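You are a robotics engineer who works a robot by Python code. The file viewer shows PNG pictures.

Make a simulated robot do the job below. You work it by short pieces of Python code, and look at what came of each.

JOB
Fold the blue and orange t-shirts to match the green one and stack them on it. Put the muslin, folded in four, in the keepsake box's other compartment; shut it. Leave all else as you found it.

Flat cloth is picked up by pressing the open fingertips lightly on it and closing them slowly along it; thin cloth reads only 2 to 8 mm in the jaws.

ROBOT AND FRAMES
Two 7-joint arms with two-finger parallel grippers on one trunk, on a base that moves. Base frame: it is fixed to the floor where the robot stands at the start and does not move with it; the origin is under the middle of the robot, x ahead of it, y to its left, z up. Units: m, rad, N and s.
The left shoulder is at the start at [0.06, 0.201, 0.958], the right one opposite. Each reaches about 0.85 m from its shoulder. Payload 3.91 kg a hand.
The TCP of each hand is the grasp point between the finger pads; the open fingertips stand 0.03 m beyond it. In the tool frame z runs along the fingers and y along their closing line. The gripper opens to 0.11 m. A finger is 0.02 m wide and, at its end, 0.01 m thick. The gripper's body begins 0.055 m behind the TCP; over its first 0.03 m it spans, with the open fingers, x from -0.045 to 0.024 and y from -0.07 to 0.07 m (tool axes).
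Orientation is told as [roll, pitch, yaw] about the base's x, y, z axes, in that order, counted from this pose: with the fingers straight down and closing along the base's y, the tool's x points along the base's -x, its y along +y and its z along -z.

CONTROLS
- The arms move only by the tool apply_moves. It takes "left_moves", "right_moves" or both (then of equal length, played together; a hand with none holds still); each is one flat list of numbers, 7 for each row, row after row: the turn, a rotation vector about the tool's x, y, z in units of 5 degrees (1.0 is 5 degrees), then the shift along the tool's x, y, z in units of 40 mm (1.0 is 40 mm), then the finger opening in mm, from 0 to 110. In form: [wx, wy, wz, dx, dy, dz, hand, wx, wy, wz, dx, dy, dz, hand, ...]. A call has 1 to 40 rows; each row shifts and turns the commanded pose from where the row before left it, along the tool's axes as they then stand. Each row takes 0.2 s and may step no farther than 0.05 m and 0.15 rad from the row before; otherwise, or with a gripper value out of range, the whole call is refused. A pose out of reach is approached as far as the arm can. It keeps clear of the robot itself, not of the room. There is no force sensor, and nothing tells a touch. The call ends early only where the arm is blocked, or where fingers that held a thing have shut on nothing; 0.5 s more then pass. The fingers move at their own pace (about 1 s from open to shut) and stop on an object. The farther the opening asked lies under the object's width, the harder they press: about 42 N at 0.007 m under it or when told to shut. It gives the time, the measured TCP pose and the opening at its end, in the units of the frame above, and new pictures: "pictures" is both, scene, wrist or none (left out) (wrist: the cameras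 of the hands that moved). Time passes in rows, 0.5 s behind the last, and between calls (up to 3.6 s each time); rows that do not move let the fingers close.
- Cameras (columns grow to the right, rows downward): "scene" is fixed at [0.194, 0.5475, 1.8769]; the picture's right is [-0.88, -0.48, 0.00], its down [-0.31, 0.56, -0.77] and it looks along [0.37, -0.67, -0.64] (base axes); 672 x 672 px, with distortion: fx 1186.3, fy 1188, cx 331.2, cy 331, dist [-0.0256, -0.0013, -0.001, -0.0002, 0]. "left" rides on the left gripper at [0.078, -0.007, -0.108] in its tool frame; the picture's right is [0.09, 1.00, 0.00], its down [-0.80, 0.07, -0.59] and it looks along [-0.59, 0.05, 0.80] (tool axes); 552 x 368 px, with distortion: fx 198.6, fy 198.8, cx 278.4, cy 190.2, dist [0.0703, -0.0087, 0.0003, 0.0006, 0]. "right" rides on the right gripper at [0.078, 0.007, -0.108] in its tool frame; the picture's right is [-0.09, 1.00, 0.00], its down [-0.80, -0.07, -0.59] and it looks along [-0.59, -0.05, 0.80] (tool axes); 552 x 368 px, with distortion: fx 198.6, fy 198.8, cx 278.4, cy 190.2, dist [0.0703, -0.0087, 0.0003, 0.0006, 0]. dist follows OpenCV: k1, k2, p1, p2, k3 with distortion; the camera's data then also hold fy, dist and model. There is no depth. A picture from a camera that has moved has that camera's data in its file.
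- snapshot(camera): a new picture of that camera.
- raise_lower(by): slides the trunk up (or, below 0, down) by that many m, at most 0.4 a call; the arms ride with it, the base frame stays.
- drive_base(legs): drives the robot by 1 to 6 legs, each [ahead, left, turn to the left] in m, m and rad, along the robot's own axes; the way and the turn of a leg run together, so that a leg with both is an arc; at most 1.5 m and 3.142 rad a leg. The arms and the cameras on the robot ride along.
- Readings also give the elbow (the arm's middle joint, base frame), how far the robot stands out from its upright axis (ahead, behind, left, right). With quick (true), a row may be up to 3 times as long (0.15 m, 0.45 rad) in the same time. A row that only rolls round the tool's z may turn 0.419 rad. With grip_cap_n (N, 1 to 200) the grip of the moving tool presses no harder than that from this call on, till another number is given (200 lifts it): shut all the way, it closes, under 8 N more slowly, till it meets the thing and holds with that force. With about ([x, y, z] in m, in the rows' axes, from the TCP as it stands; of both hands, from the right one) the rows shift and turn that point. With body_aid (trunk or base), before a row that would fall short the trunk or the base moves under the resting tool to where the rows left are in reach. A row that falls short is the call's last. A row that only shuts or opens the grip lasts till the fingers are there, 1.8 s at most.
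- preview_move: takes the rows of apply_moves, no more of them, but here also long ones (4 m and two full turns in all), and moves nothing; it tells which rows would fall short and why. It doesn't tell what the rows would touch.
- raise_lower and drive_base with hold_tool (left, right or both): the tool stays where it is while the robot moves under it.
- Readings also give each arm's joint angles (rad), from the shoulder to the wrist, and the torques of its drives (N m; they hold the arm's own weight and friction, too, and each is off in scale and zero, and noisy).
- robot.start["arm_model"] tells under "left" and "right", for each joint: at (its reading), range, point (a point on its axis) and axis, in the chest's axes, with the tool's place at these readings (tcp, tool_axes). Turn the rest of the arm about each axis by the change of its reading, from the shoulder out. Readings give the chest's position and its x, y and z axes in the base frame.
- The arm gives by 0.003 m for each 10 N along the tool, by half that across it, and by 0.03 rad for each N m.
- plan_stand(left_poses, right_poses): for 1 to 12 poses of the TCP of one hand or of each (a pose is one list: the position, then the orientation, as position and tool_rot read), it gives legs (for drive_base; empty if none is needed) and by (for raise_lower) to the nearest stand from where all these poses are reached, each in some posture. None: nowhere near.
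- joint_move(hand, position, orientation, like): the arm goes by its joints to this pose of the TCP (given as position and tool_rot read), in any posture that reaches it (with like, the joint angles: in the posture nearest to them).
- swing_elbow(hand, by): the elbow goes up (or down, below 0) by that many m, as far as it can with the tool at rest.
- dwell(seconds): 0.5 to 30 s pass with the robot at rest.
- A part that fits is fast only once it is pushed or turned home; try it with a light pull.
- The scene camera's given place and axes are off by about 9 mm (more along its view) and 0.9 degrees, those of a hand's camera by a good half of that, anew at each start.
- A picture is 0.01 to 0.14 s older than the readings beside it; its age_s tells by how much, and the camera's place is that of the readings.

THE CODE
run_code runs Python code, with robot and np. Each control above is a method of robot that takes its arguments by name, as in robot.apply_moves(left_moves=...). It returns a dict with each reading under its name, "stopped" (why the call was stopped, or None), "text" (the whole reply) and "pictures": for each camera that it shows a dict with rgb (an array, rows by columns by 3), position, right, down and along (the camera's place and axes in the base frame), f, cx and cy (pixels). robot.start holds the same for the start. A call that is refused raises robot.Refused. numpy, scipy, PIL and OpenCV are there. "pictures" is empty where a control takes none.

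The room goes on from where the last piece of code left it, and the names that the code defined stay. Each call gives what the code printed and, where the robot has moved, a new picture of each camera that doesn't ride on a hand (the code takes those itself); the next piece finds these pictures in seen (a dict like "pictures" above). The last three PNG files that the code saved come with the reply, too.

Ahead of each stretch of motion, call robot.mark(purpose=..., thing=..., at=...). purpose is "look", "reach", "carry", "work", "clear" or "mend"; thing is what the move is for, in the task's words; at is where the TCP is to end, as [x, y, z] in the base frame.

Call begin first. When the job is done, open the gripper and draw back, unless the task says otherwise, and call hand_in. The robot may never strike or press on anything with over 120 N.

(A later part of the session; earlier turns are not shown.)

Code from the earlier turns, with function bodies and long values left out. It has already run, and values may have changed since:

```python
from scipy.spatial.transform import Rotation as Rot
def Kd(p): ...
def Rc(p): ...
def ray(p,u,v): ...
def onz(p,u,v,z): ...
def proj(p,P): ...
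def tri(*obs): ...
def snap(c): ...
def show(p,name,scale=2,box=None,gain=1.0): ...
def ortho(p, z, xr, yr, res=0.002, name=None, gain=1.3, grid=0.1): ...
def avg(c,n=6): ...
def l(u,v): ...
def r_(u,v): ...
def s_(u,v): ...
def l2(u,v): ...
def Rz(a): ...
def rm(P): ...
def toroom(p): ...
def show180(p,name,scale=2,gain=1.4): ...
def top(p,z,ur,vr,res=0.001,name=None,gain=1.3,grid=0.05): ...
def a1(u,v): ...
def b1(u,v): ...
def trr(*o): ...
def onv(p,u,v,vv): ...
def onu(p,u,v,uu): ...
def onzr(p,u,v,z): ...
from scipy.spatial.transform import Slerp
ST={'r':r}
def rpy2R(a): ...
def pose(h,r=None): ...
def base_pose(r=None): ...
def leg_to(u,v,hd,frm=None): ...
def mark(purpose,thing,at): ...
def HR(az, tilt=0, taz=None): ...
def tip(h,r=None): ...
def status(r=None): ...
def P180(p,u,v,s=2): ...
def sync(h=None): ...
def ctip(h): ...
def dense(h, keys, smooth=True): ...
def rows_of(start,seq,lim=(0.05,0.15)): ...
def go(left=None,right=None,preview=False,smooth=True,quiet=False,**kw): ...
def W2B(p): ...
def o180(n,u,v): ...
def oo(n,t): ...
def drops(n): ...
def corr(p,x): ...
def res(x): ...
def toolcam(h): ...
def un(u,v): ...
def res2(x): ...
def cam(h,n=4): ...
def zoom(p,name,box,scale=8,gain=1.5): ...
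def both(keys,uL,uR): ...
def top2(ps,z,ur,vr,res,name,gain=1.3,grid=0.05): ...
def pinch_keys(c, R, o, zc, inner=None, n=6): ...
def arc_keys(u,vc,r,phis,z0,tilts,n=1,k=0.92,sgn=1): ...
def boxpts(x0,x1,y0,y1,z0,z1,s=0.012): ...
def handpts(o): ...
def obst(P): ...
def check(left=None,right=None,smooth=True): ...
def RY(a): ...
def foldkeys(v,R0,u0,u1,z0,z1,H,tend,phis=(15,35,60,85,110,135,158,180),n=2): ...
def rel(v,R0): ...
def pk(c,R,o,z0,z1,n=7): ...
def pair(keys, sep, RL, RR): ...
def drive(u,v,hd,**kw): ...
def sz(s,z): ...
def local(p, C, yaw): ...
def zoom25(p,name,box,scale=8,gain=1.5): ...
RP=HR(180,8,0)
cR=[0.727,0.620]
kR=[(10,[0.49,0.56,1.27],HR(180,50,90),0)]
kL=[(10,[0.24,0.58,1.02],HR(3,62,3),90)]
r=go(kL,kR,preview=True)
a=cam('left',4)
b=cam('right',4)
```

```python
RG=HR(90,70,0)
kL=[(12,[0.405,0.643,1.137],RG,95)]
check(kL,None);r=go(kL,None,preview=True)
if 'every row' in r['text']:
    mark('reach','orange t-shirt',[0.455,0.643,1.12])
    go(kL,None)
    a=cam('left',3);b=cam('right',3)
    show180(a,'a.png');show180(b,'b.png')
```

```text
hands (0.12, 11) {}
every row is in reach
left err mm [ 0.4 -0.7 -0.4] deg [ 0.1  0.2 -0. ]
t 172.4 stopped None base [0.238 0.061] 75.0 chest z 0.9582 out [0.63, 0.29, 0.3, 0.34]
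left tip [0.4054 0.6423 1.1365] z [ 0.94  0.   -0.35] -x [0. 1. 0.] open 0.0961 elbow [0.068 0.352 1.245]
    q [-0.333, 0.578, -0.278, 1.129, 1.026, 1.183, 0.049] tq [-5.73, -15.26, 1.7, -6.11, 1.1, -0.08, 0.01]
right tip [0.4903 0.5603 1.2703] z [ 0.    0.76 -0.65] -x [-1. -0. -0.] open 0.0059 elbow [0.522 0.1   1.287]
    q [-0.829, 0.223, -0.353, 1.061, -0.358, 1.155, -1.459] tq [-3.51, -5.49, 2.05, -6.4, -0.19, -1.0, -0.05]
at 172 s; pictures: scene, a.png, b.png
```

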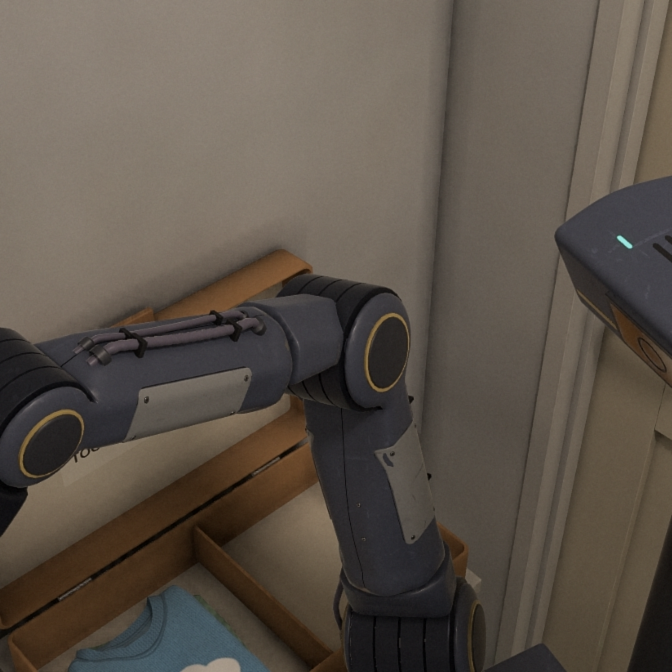

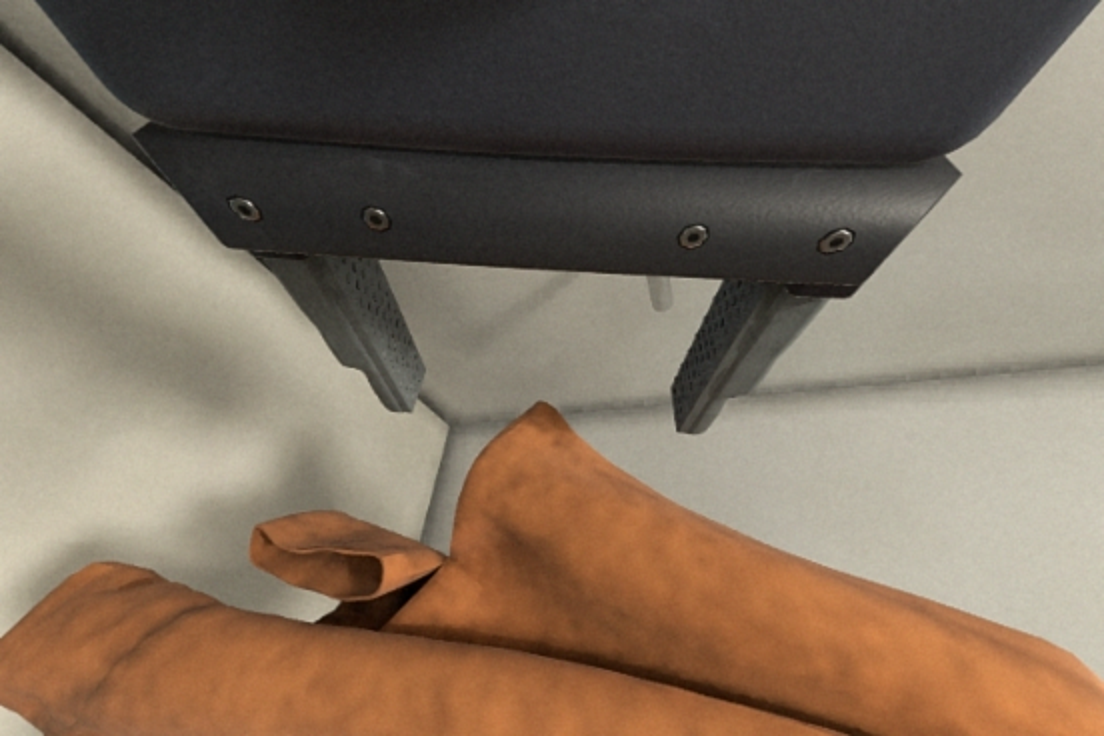

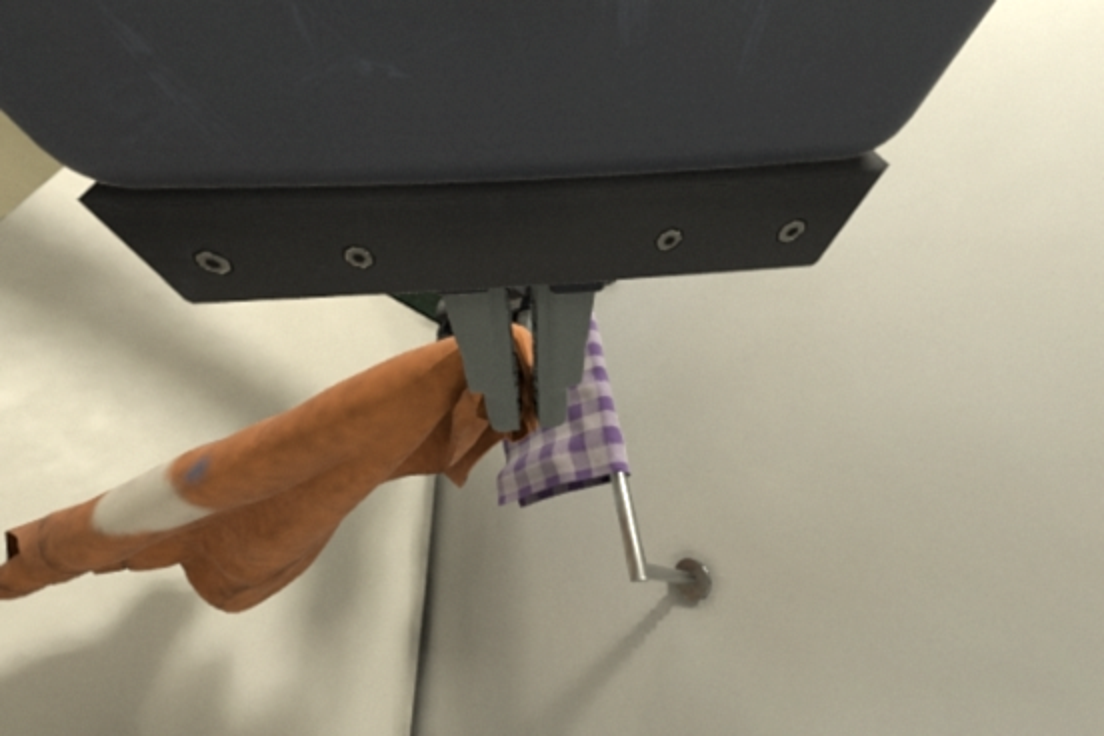

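```python
print(trr(P180(a,541,401),P180(b,460,486)))
o,d=ray(toroom(a),*P180(a,541,401)[1:]);
for uu in [0.44,0.46,0.48,0.50]: print(uu,(o+d*(uu-o[0])/d[0]).round(3))
o,d=ray(toroom(b),*P180(b,460,486)[1:]);
for vv in [0.64,0.66,0.68]: print(vv,(o+d*(vv-o[1])/d[1]).round(3))
```

```text
(array([0.453, 0.668, 1.111]), [0.0049, 0.0049])
0.44 [0.44  0.664 1.119]
0.46 [0.46  0.677 1.111]
0.48 [0.48  0.689 1.102]
0.5 [0.5   0.702 1.094]
0.64 [0.467 0.64  1.137]
0.66 [0.457 0.66  1.113]
0.68 [0.446 0.68  1.089]
at 172 s; pictures: none, as the robot has not moved
```

```python
mark('reach','orange t-shirt',[0.455,0.648,1.113])
go([(4,[0.483,0.648,1.103],RG,90),(6,None,None,6),(1,None,None,0),(2,None,None,0)],None)
a=cam('left',2);b=cam('right',2)
show180(a,'a.png');show180(b,'b.png')
```

```text
left err mm [ 0.5 -0.2 -0.4] deg [-0.1  0.2 -0. ]
t 182.1 stopped None base [0.238 0.061] 75.0 chest z 0.9582 out [0.65, 0.29, 0.29, 0.34]
left tip [0.4834 0.6478 1.1025] z [ 0.94 -0.   -0.35] -x [ 0.  1. -0.] open 0.0032 elbow [0.111 0.376 1.224]
    q [-0.391, 0.733, -0.232, 1.054, 1.045, 1.052, 0.056] tq [-6.27, -17.16, 1.66, -6.53, 0.99, -0.08, 0.07]
right tip [0.4905 0.5603 1.2703] z [ 0.    0.76 -0.65] -x [-1. -0. -0.] open 0.0059 elbow [0.522 0.1   1.287]
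    q [-0.829, 0.223, -0.353, 1.061, -0.358, 1.155, -1.459] tq [-3.61, -5.74, 2.34, -6.26, -0.23, -1.05, -0.02]
at 182 s; pictures: scene, a.png, b.png
```

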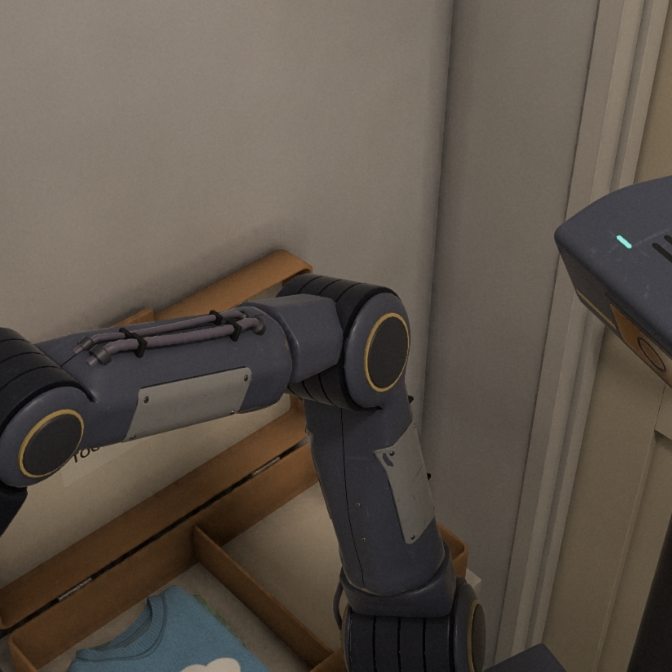

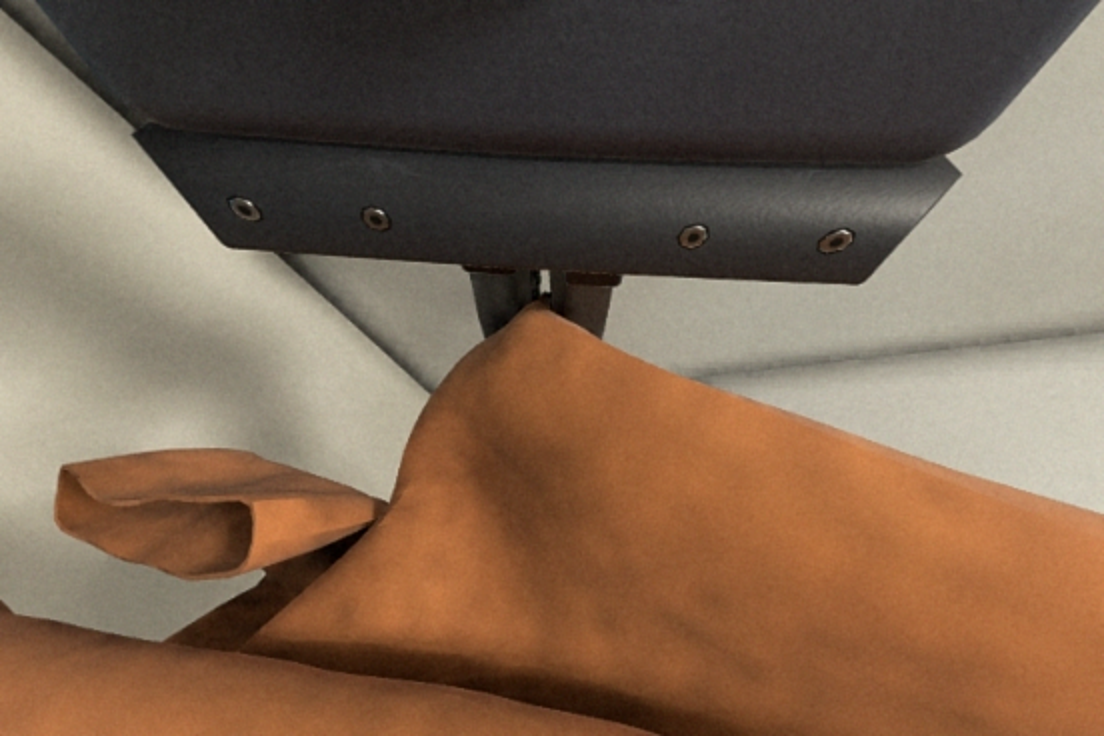

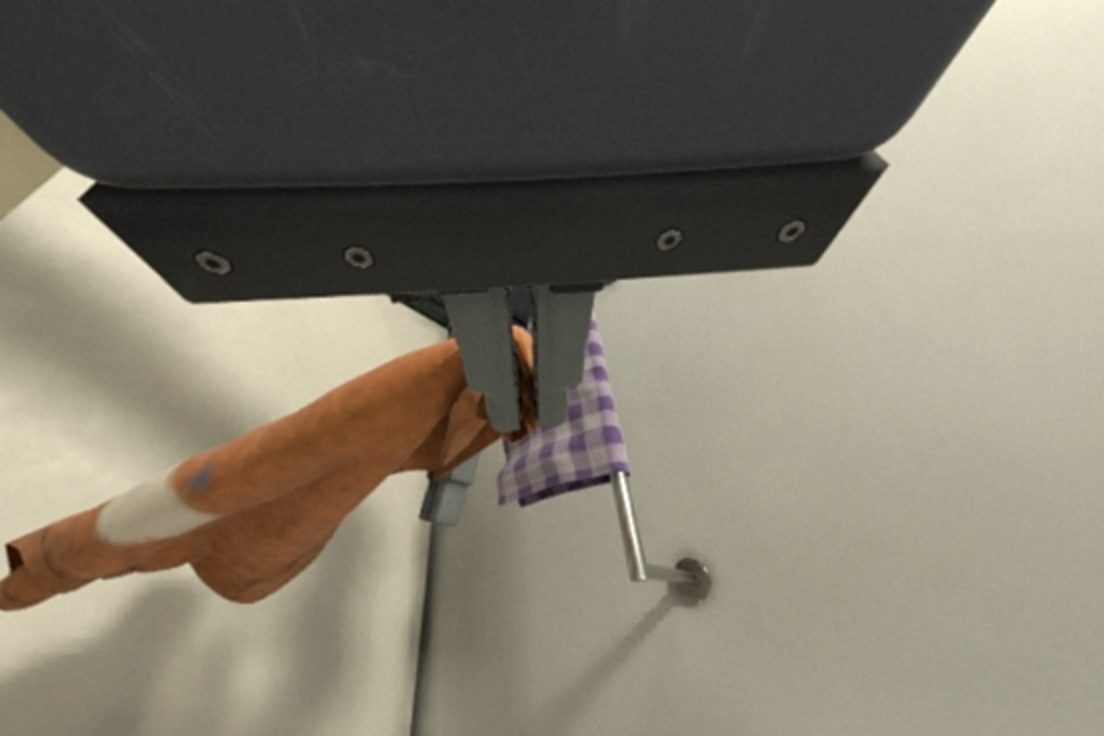

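```python
def gl(g,R): return np.array(g)+0.04*R[:,2]
RL1=HR(90,48,55);RR1=HR(180,52,125)
RLm=HR(90,60,25);RRm=HR(180,52,105)
kL=[(7,gl([0.32,0.675,1.17],RLm),RLm,0),(8,gl([0.10,0.685,1.185],RL1),RL1,0)]
kR=[(7,[0.33,0.495,1.23],RRm,0),(8,[0.10,0.480,1.185],RR1,0)]
check(kL,kR);r=go(kL,kR,preview=True)
```

```text
hands (0.042, 14) {}
every row is in reach
at 182 s; pictures: scene
```

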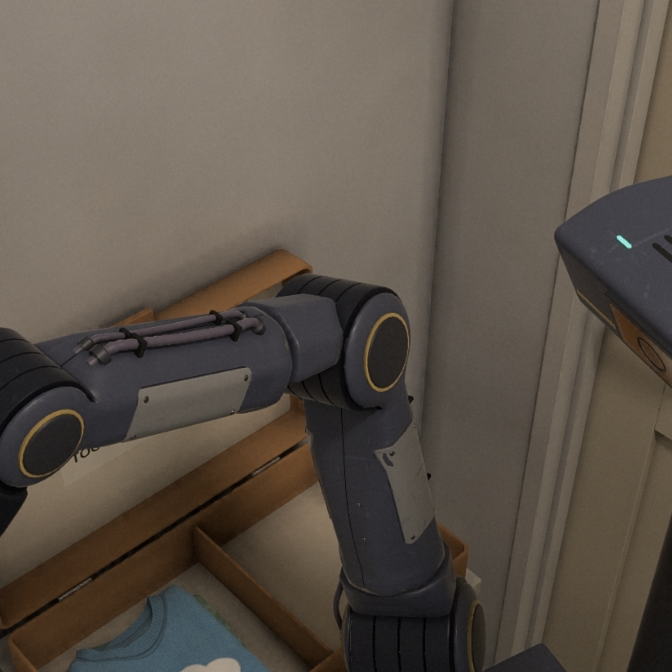

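```python
mark('work','orange t-shirt',[0.10,0.58,1.20])
go(kL,kR)
a=cam('left',2);b=cam('right',2)
show180(a,'a.png');show180(b,'b.png')
```

```text
left err mm [-0.6 -0.7  1.3] deg [-0.1  0.1 -0.2]
right err mm [ 0.4  0.1 -0.3] deg [ 0.2 -0.   0. ]
t 186.3 stopped None base [0.238 0.061] 75.0 chest z 0.9581 out [0.6, 0.29, 0.41, 0.29]
left tip [0.1165 0.7085 1.1595] z [ 0.43  0.61 -0.67] -x [-0.15  0.78  0.61] open 0.0032 elbow [1.000e-03 2.550e-01 1.281e+00]
    q [-0.511, 0.218, -0.712, 1.215, 0.284, 0.998, -0.072] tq [-4.32, -6.88, 1.53, -6.66, 0.44, -0.85, 0.09]
right tip [0.1004 0.4801 1.1848] z [-0.45  0.65 -0.61] -x [-0.87 -0.18  0.45] open 0.0059 elbow [0.437 0.119 1.292]
    q [-1.243, 0.449, -0.147, 1.318, -0.34, 0.81, -0.651] tq [-2.88, -9.9, 1.89, -6.77, -0.16, -0.94, -0.09]
at 186 s; pictures: scene, a.png, b.png
```

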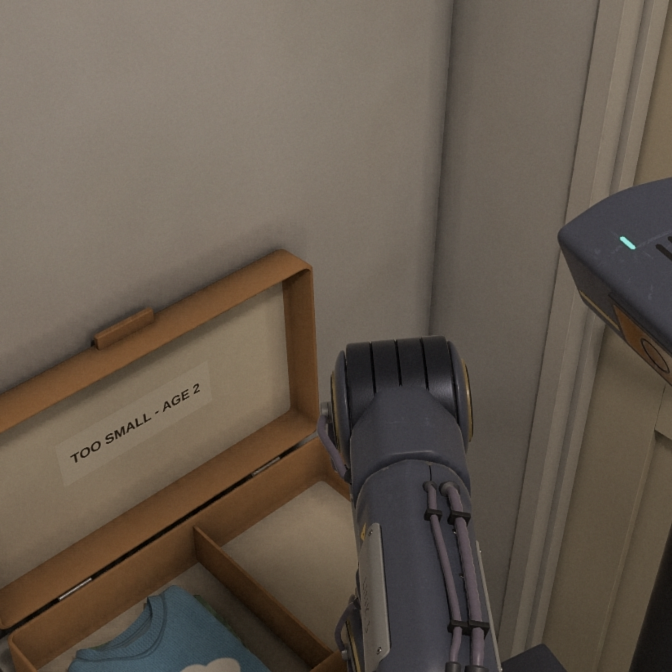

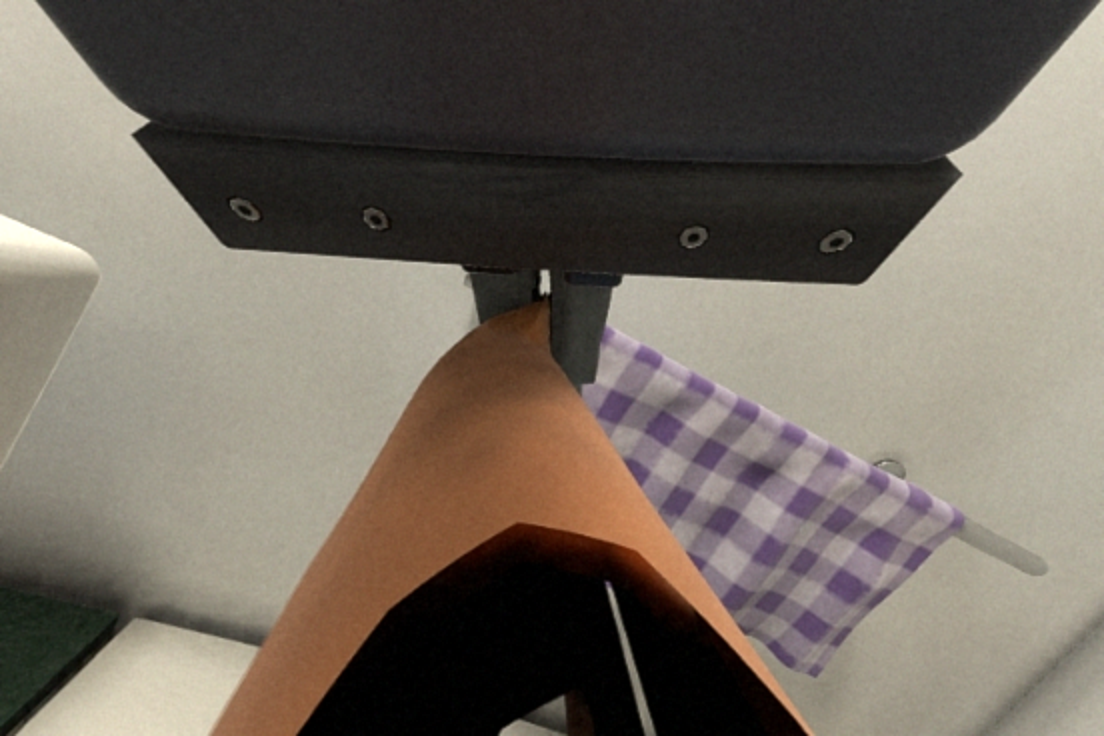

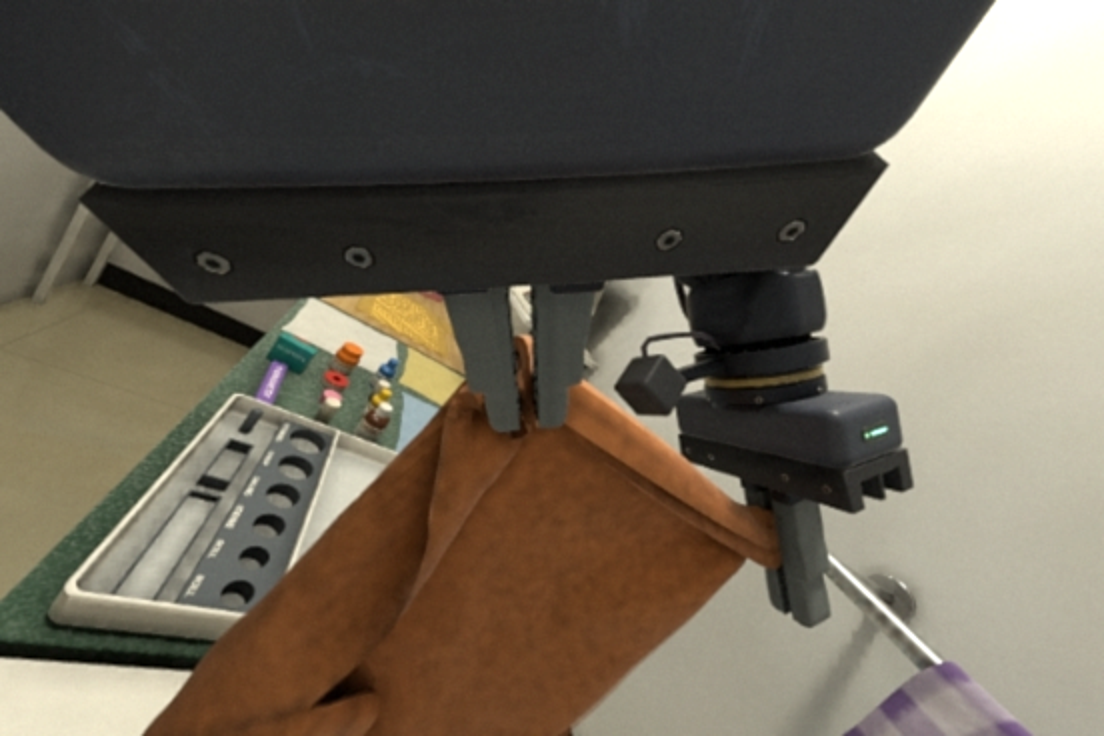

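```python
def sl(A,B,t): return Slerp([0,1],Rot.from_matrix([A,B]))(t).as_matrix()
RL2=HR(90,30,48);RR2=HR(180,18,120)
pts=[(2,0.122,1.14,0.05),(3,0.195,1.07,0.2),(5,0.32,0.955,0.5),(5,0.445,0.85,0.85),(4,0.525,0.795,1)]
kL=[(n,gl([u,0.690,z+0.02*t],sl(RL1,RL2,t)),sl(RL1,RL2,t),0) for n,u,z,t in pts]
kR=[(n,[u,0.478,z-0.008*t],sl(RR1,RR2,t),0) for n,u,z,t in pts]
check(kL,kR);r=go(kL,kR,preview=True)
if 'every row' in r['text']:
    mark('work','orange t-shirt',[0.525,0.58,0.82])
    go(kL,kR)
    a=cam('left',2);b=cam('right',2)
    show180(a,'a.png');show180(b,'b.png')
```

```text
hands (0.036, 18) {}
every row is in reach
left err mm [-1.1  1.1 -0.4] deg [ 0.   0.2 -0. ]
right err mm [ 1.1 -0.  -0. ] deg [ 0.1 -0.  -0.1]
t 194.5 stopped None base [0.238 0.061] 75.0 chest z 0.9582 out [0.71, 0.29, 0.3, 0.34]
left tip [0.5372 0.706  0.7799] z [ 0.33  0.37 -0.87] -x [-0.06  0.93  0.37] open 0.0032 elbow [0.294 0.376 1.096]
    q [-0.679, 1.36, -0.623, 0.822, 0.422, 0.689, 0.534] tq [-6.52, -23.44, -1.79, -6.44, 0.1, -0.73, 0.01]
right tip [0.5261 0.478  0.787 ] z [-0.15  0.27 -0.95] -x [-0.99 -0.02  0.15] open 0.0057 elbow [0.568 0.204 1.244]
    q [-0.15, 0.513, -0.176, 1.943, -0.079, 0.471, -1.805] tq [-4.72, -10.51, 1.97, -3.58, -0.09, 0.04, -0.03]
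at 195 s; pictures: scene, a.png, b.png
```

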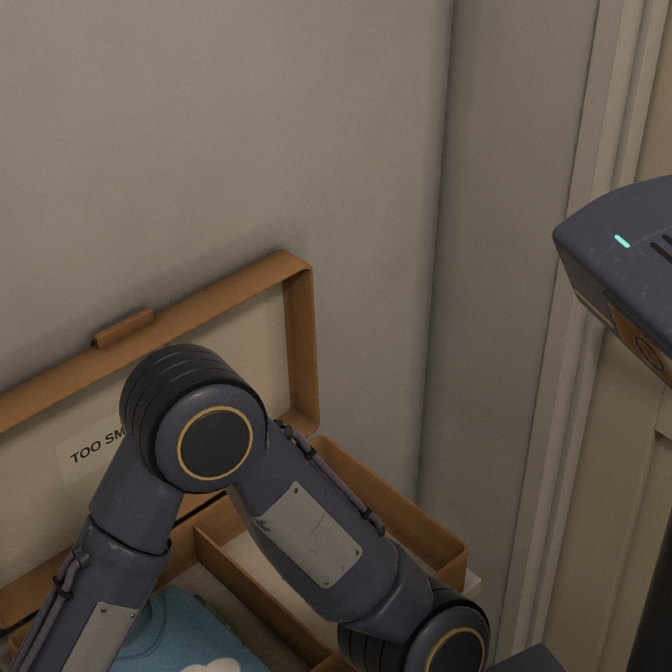

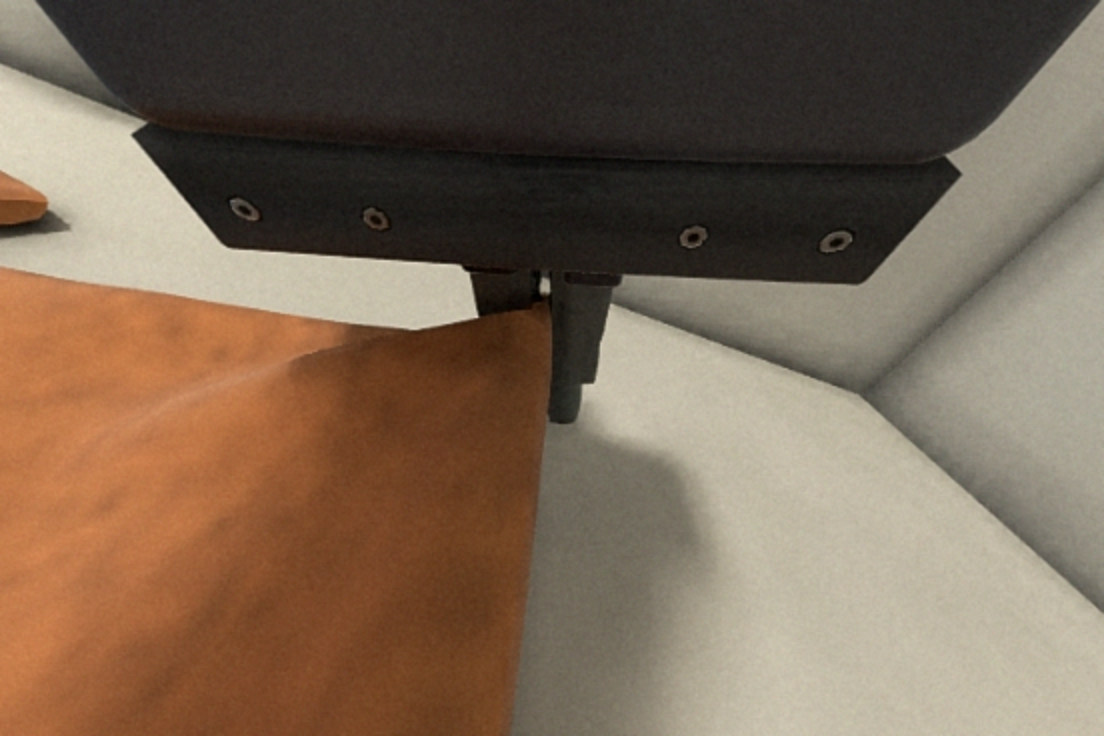

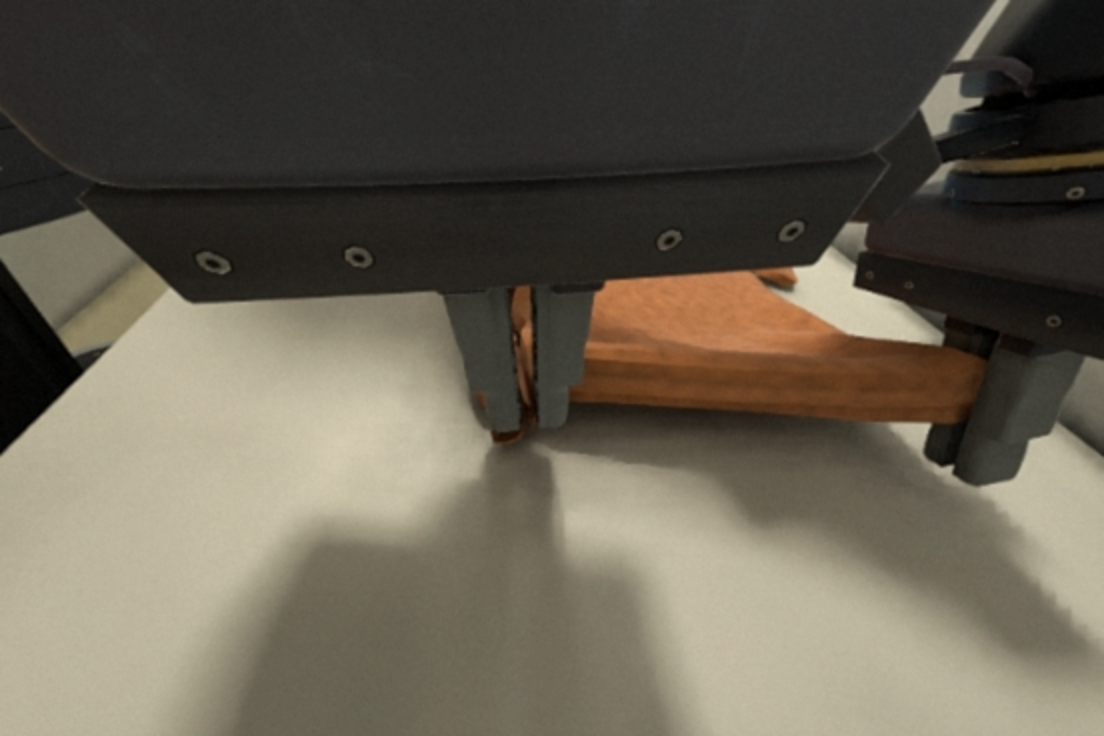

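```python
mark('clear','orange t-shirt',[0.47,0.52,1.07])
kL=[(3,[0.537,0.706,0.781],None,30),(2,[0.540,0.725,0.80],None,40),(3,[0.51,0.725,0.89],None,50),(11,[0.24,0.60,1.03],HR(175,0),90)]
kR=[(3,[0.526,0.477,0.787],None,36),(2,[0.548,0.465,0.795],None,44),(3,[0.55,0.45,0.86],None,50),(11,[0.50,0.53,1.03],HR(180,0),100)]
check(kL,kR);r=go(kL,kR,preview=True)
if 'every row' in r['text']:
    go(kL,kR)
    a=cam('left');b=cam('right')
    top2([a,b],0.765,(0.03,0.63),(0.3,0.87),0.0008,'a.png',1.4)
    show180(a,'b.png');show180(b,'c.png')
```

```text
hands (0.036, 0) {}
every row is in reach
left err mm [-0.4  0.8 -0.4] deg [-0.3  0.1 -0.3]
right err mm [-0.4  0.4  0. ] deg [-0.1 -0.1 -0.1]
t 200.3 stopped None base [0.238 0.061] 75.0 chest z 0.9573 out [0.59, 0.29, 0.3, 0.3]
left tip [0.2396 0.6006 1.0296] z [-0. -0. -1.] -x [-1.    0.09  0.  ] open 0.0902 elbow [0.181 0.293 1.25 ]
    q [-0.881, 0.757, -1.133, 1.093, 0.323, 1.625, 1.665] tq [-5.55, -12.51, -2.23, -5.71, 0.09, -0.08, 0.07]
right tip [0.4997 0.5303 1.03  ] z [ 0. -0. -1.] -x [-1.  0. -0.] open 0.0997 elbow [0.515 0.217 1.253]
    q [-0.457, 0.565, -0.162, 1.08, -0.248, 1.614, -1.517] tq [-5.25, -12.65, 1.91, -5.46, -0.11, -0.05, -0.01]
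at 200 s; pictures: scene, a.png, b.png, c.png
```

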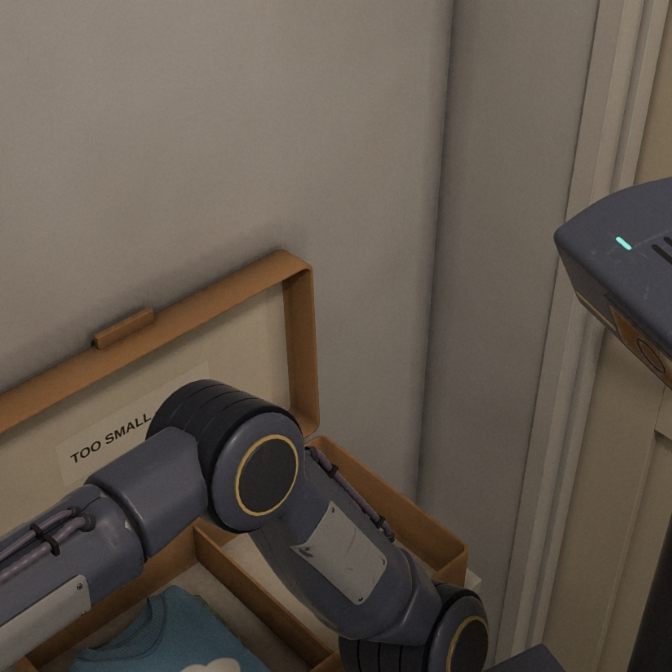

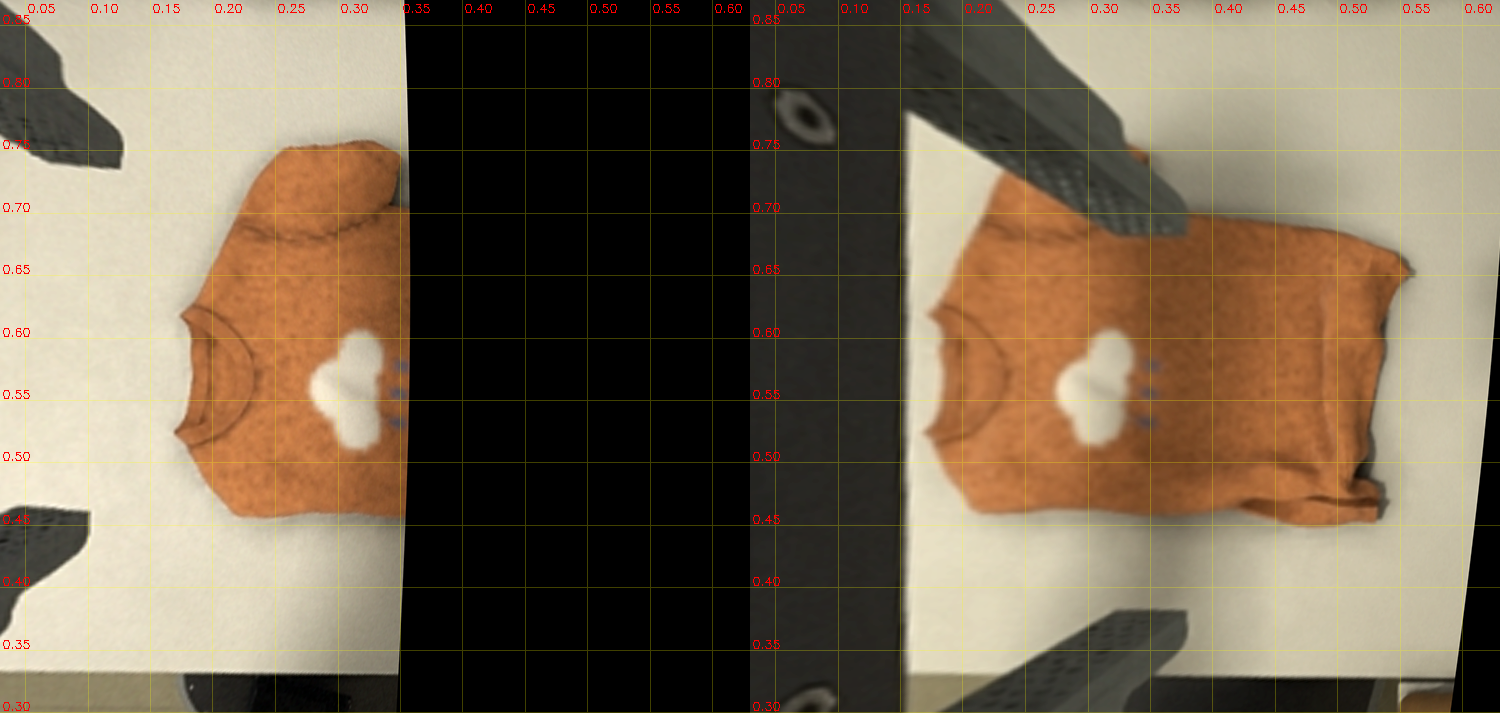

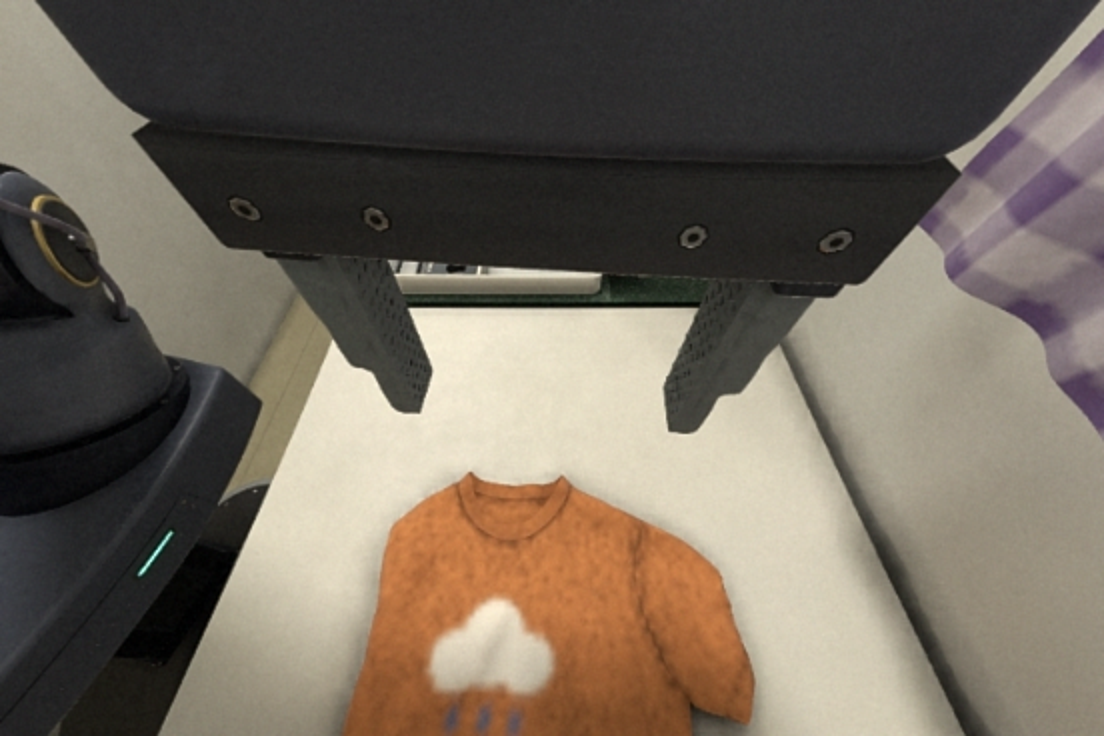

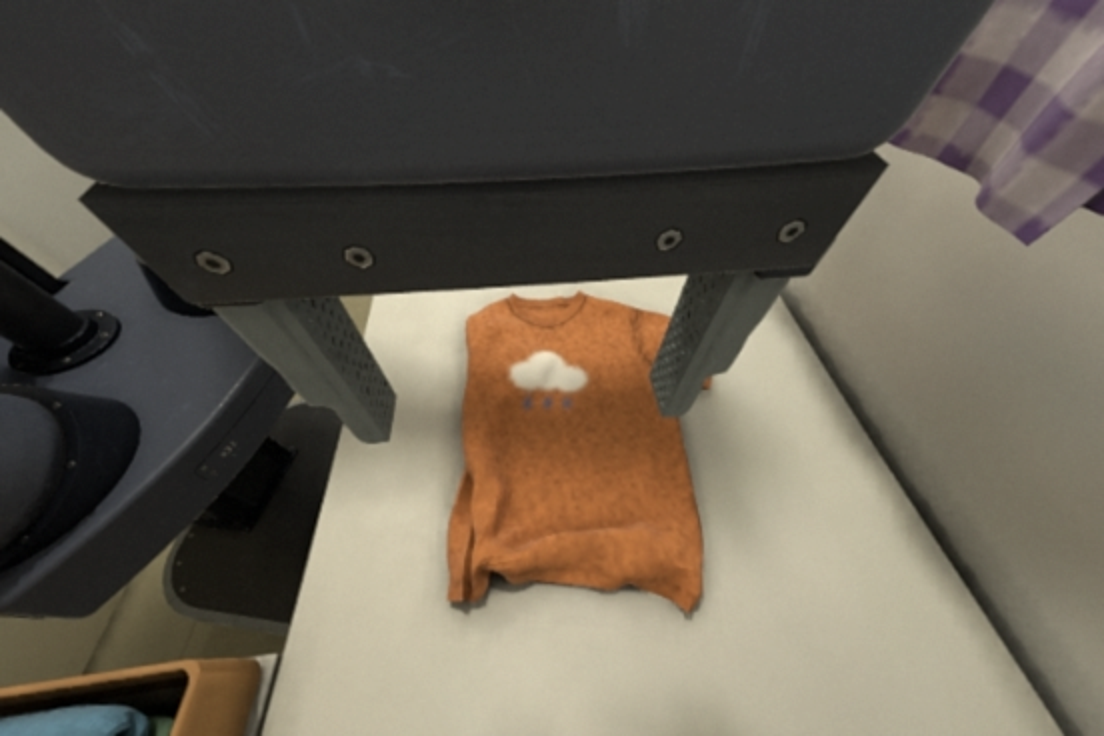

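```python
OA,OBb=a,b
AX=-5.5
RA=HR(180+AX)
kL=[(8,[0.222,0.648,0.82],RA,46)];kR=[(8,[0.520,0.620,0.82],RA,46)]
mark('reach','orange t-shirt',[0.37,0.634,0.79])
check(kL,kR);go(kL,kR)
a=cam('left');b=cam('right')
top(a,0.765,(0.12,0.34),(0.48,0.8),0.0004,'a.png',1.5)
top(b,0.768,(0.38,0.62),(0.42,0.74),0.0004,'b.png',1.5)
show180(b,'c.png')
```

```text
hands (0.109, 0) {}
left err mm [-1.2 -0.   0.2] deg [-0.1  0.3  0.1]
right err mm [-0.3 -0.1 -0.4] deg [-0.2 -0.1 -0.1]
t 202.5 stopped None base [0.238 0.061] 75.0 chest z 0.958 out [0.67, 0.29, 0.3, 0.29]
left tip [0.2206 0.6479 0.8202] z [-0.01 -0.   -1.  ] -x [-1.    0.09  0.  ] open 0.0458 elbow [0.216 0.364 1.19 ]
    q [-0.651, 0.995, -0.988, 1.342, 0.469, 1.129, 1.499] tq [-6.31, -16.2, -3.15, -5.33, 0.09, 0.05, 0.08]
right tip [0.5197 0.6198 0.8196] z [ 0. -0. -1.] -x [-1.   0.1 -0. ] open 0.0458 elbow [0.513 0.325 1.166]
    q [-0.284, 0.965, -0.19, 1.038, -0.202, 1.215, -1.492] tq [-6.95, -17.13, 1.55, -5.74, -0.14, -0.03, -0.05]
at 203 s; pictures: scene, a.png, b.png, c.png
```

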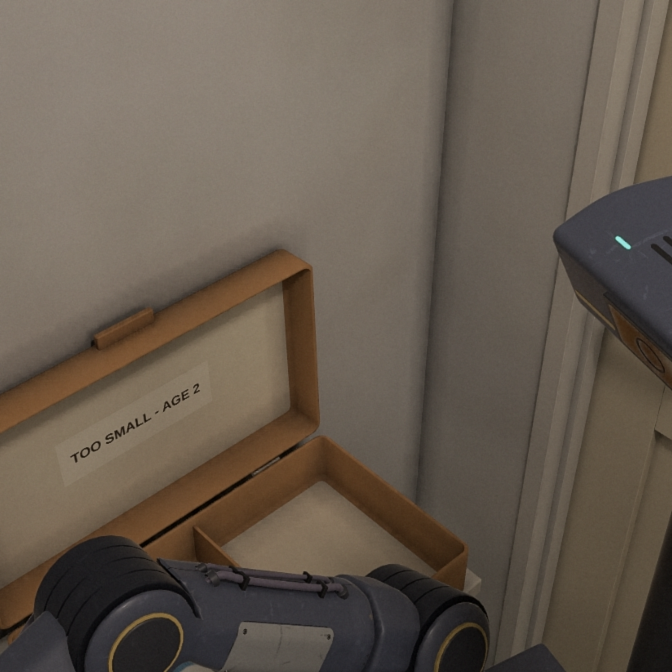

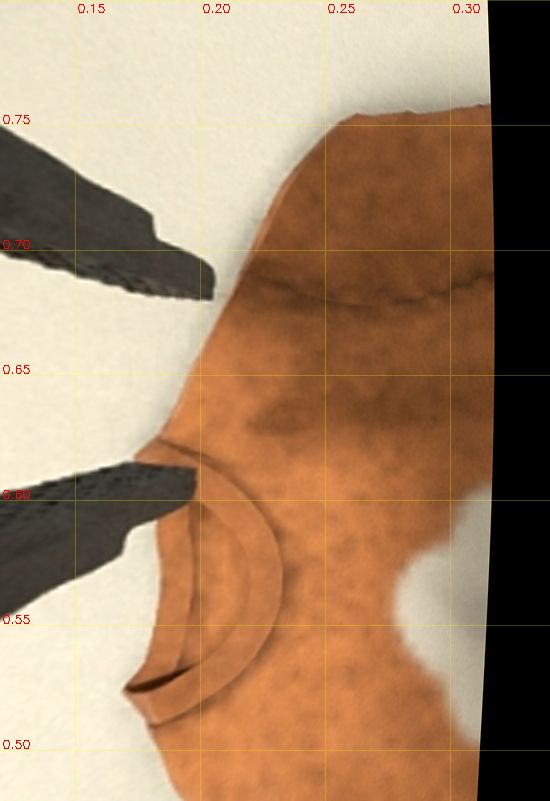

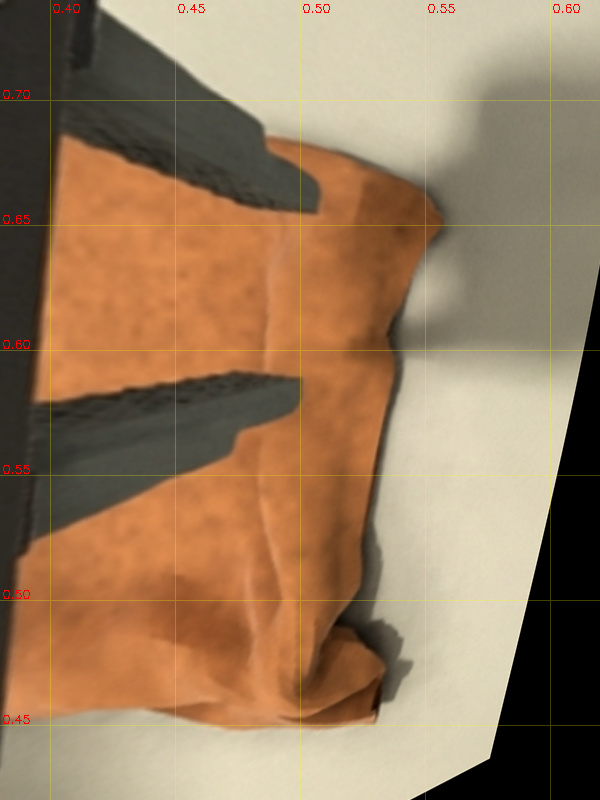

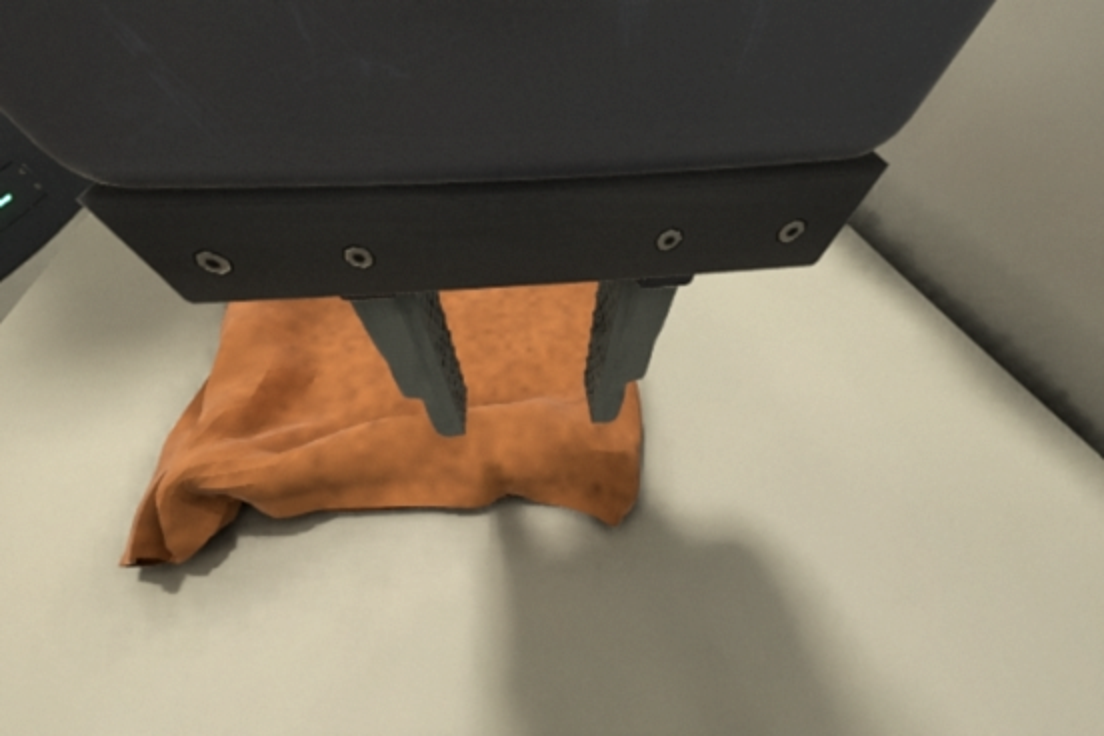

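```python
cL=[0.223,0.647];cR=[0.503,0.621]
mark('work','orange t-shirt',[0.363,0.634,0.79])
def dn(c,R,o,z): return [(3,[*c,0.778],R,o),(3,[*c,z],R,o),(1,[*c,z],R,o),(8,[*c,z],R,6),(1,None,None,0),(2,None,None,0)]
go(dn(cL,RA,46,0.7592),dn(cR,RA,46,0.7592))
a=cam('left',2);b=cam('right',2)
show180(a,'a.png');show180(b,'b.png')
```

```text
left err mm [-1.2  0.9  3. ] deg [ 0.1  0.1 -0. ]
right err mm [-0.3  0.4  4.7] deg [-0.1  0.3 -0.1]
t 211.6 stopped None base [0.238 0.061] 75.0 chest z 0.9581 out [0.67, 0.29, 0.3, 0.29]
left tip [0.2218 0.648  0.7622] z [-0.  0. -1.] -x [-1.   0.1  0. ] open 0.0052 elbow [0.223 0.383 1.167]
    q [-0.593, 1.073, -0.923, 1.381, 0.513, 0.997, 1.468] tq [-4.78, -14.2, -2.44, -3.02, -0.02, -0.16, 0.03]
right tip [0.5025 0.6214 0.7639] z [-0.01 -0.   -1.  ] -x [-1.   0.1  0. ] open 0.0059 elbow [0.508 0.344 1.143]
    q [-0.274, 1.051, -0.18, 1.077, -0.208, 1.094, -1.457] tq [-5.13, -12.61, 1.04, -2.97, -0.26, -0.25, -0.04]
at 212 s; pictures: scene, a.png, b.png
```

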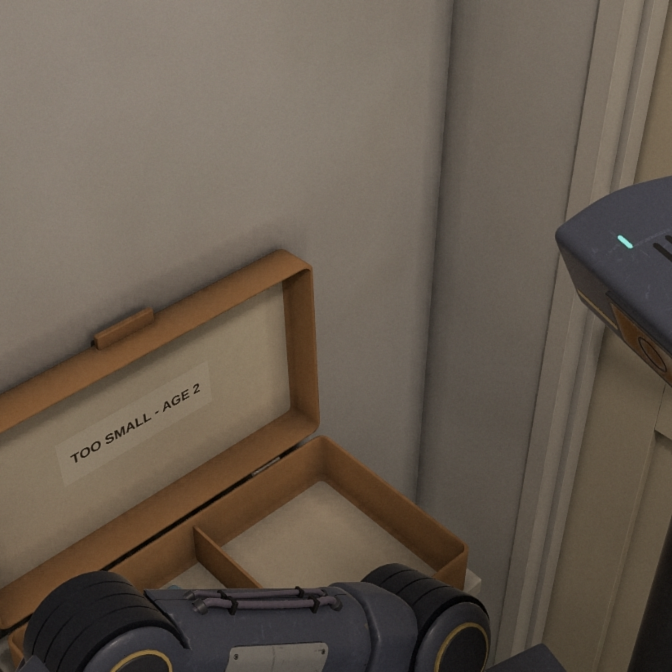

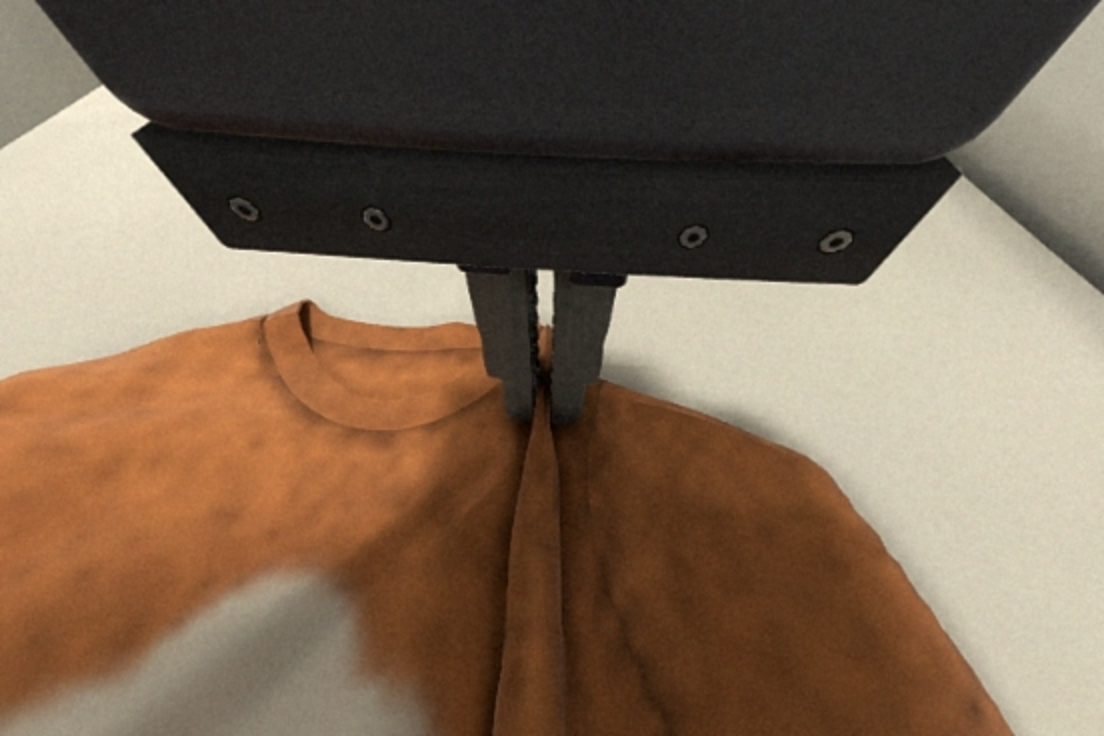

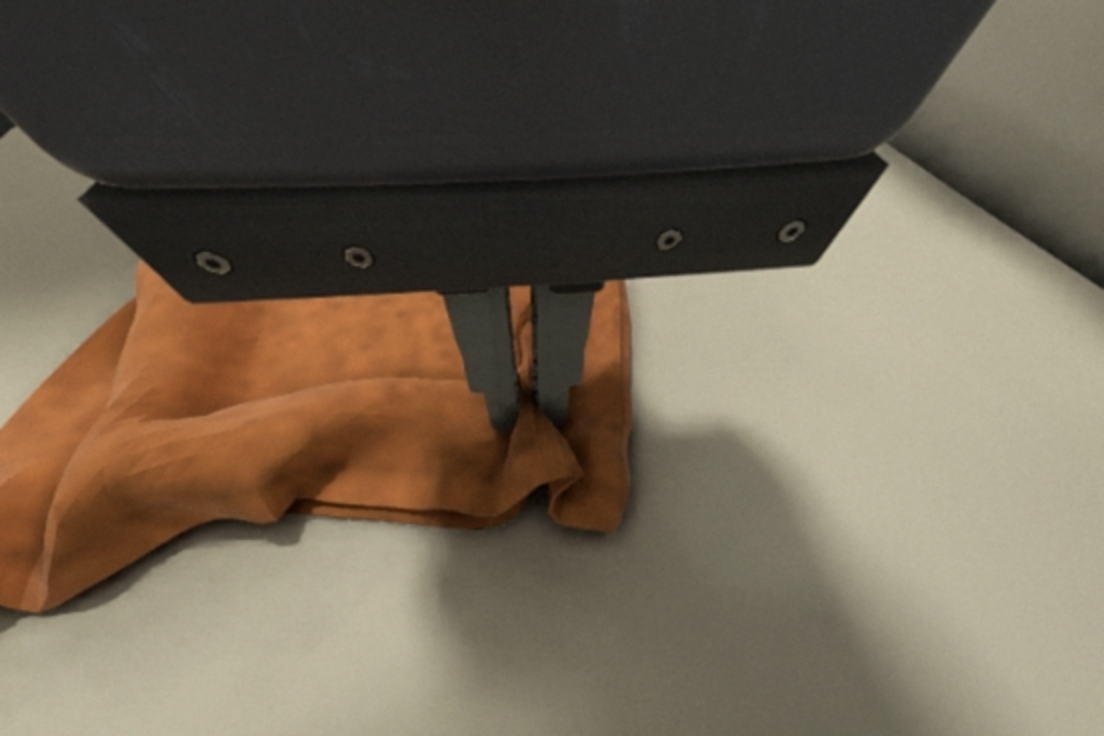

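```python
uL,uR=0.195,0.479
T35=HR(180,35,90)
kL=[(3,[0.221,0.648,0.81],HR(180+AX,3,90),0),(11,[uL,0.715,1.08],T35,0)]
kR=[(3,[0.503,0.623,0.81],HR(180+AX,3,90),0),(11,[uR,0.715,1.08],T35,0)]
check(kL,kR);r=go(kL,kR,preview=True)
if 'every row' in r['text']:
    mark('work','orange t-shirt',[0.337,0.70,1.10])
    go(kL,kR)
    a=cam('left',3);b=cam('right',3)
    show180(a,'a.png');show180(b,'b.png')
```

```text
hands (0.118, 0) {}
every row is in reach
left err mm [-0.5  0.5  0.6] deg [ 0.   0.2 -0. ]
right err mm [ 0.6  0.6 -0.3] deg [ 0.  -0.1 -0.1]
t 215.4 stopped None base [0.238 0.061] 75.0 chest z 0.9574 out [0.71, 0.29, 0.3, 0.3]
left tip [0.1944 0.7155 1.0806] z [-0.    0.57 -0.82] -x [-1.  0.  0.] open 0.0036 elbow [0.18  0.267 1.26 ]
    q [-0.995, 0.726, -1.358, 1.227, 0.333, 1.007, 1.625] tq [-4.9, -10.23, -3.03, -6.32, 0.03, -0.77, 0.06]
right tip [0.4797 0.7156 1.0797] z [ 0.    0.57 -0.82] -x [-1.  0. -0.] open 0.0036 elbow [0.493 0.271 1.223]
    q [-0.456, 0.757, -0.15, 0.771, -0.264, 1.122, -1.517] tq [-5.67, -15.16, 1.84, -7.09, -0.09, -0.74, -0.1]
at 216 s; pictures: scene, a.png, b.png
```

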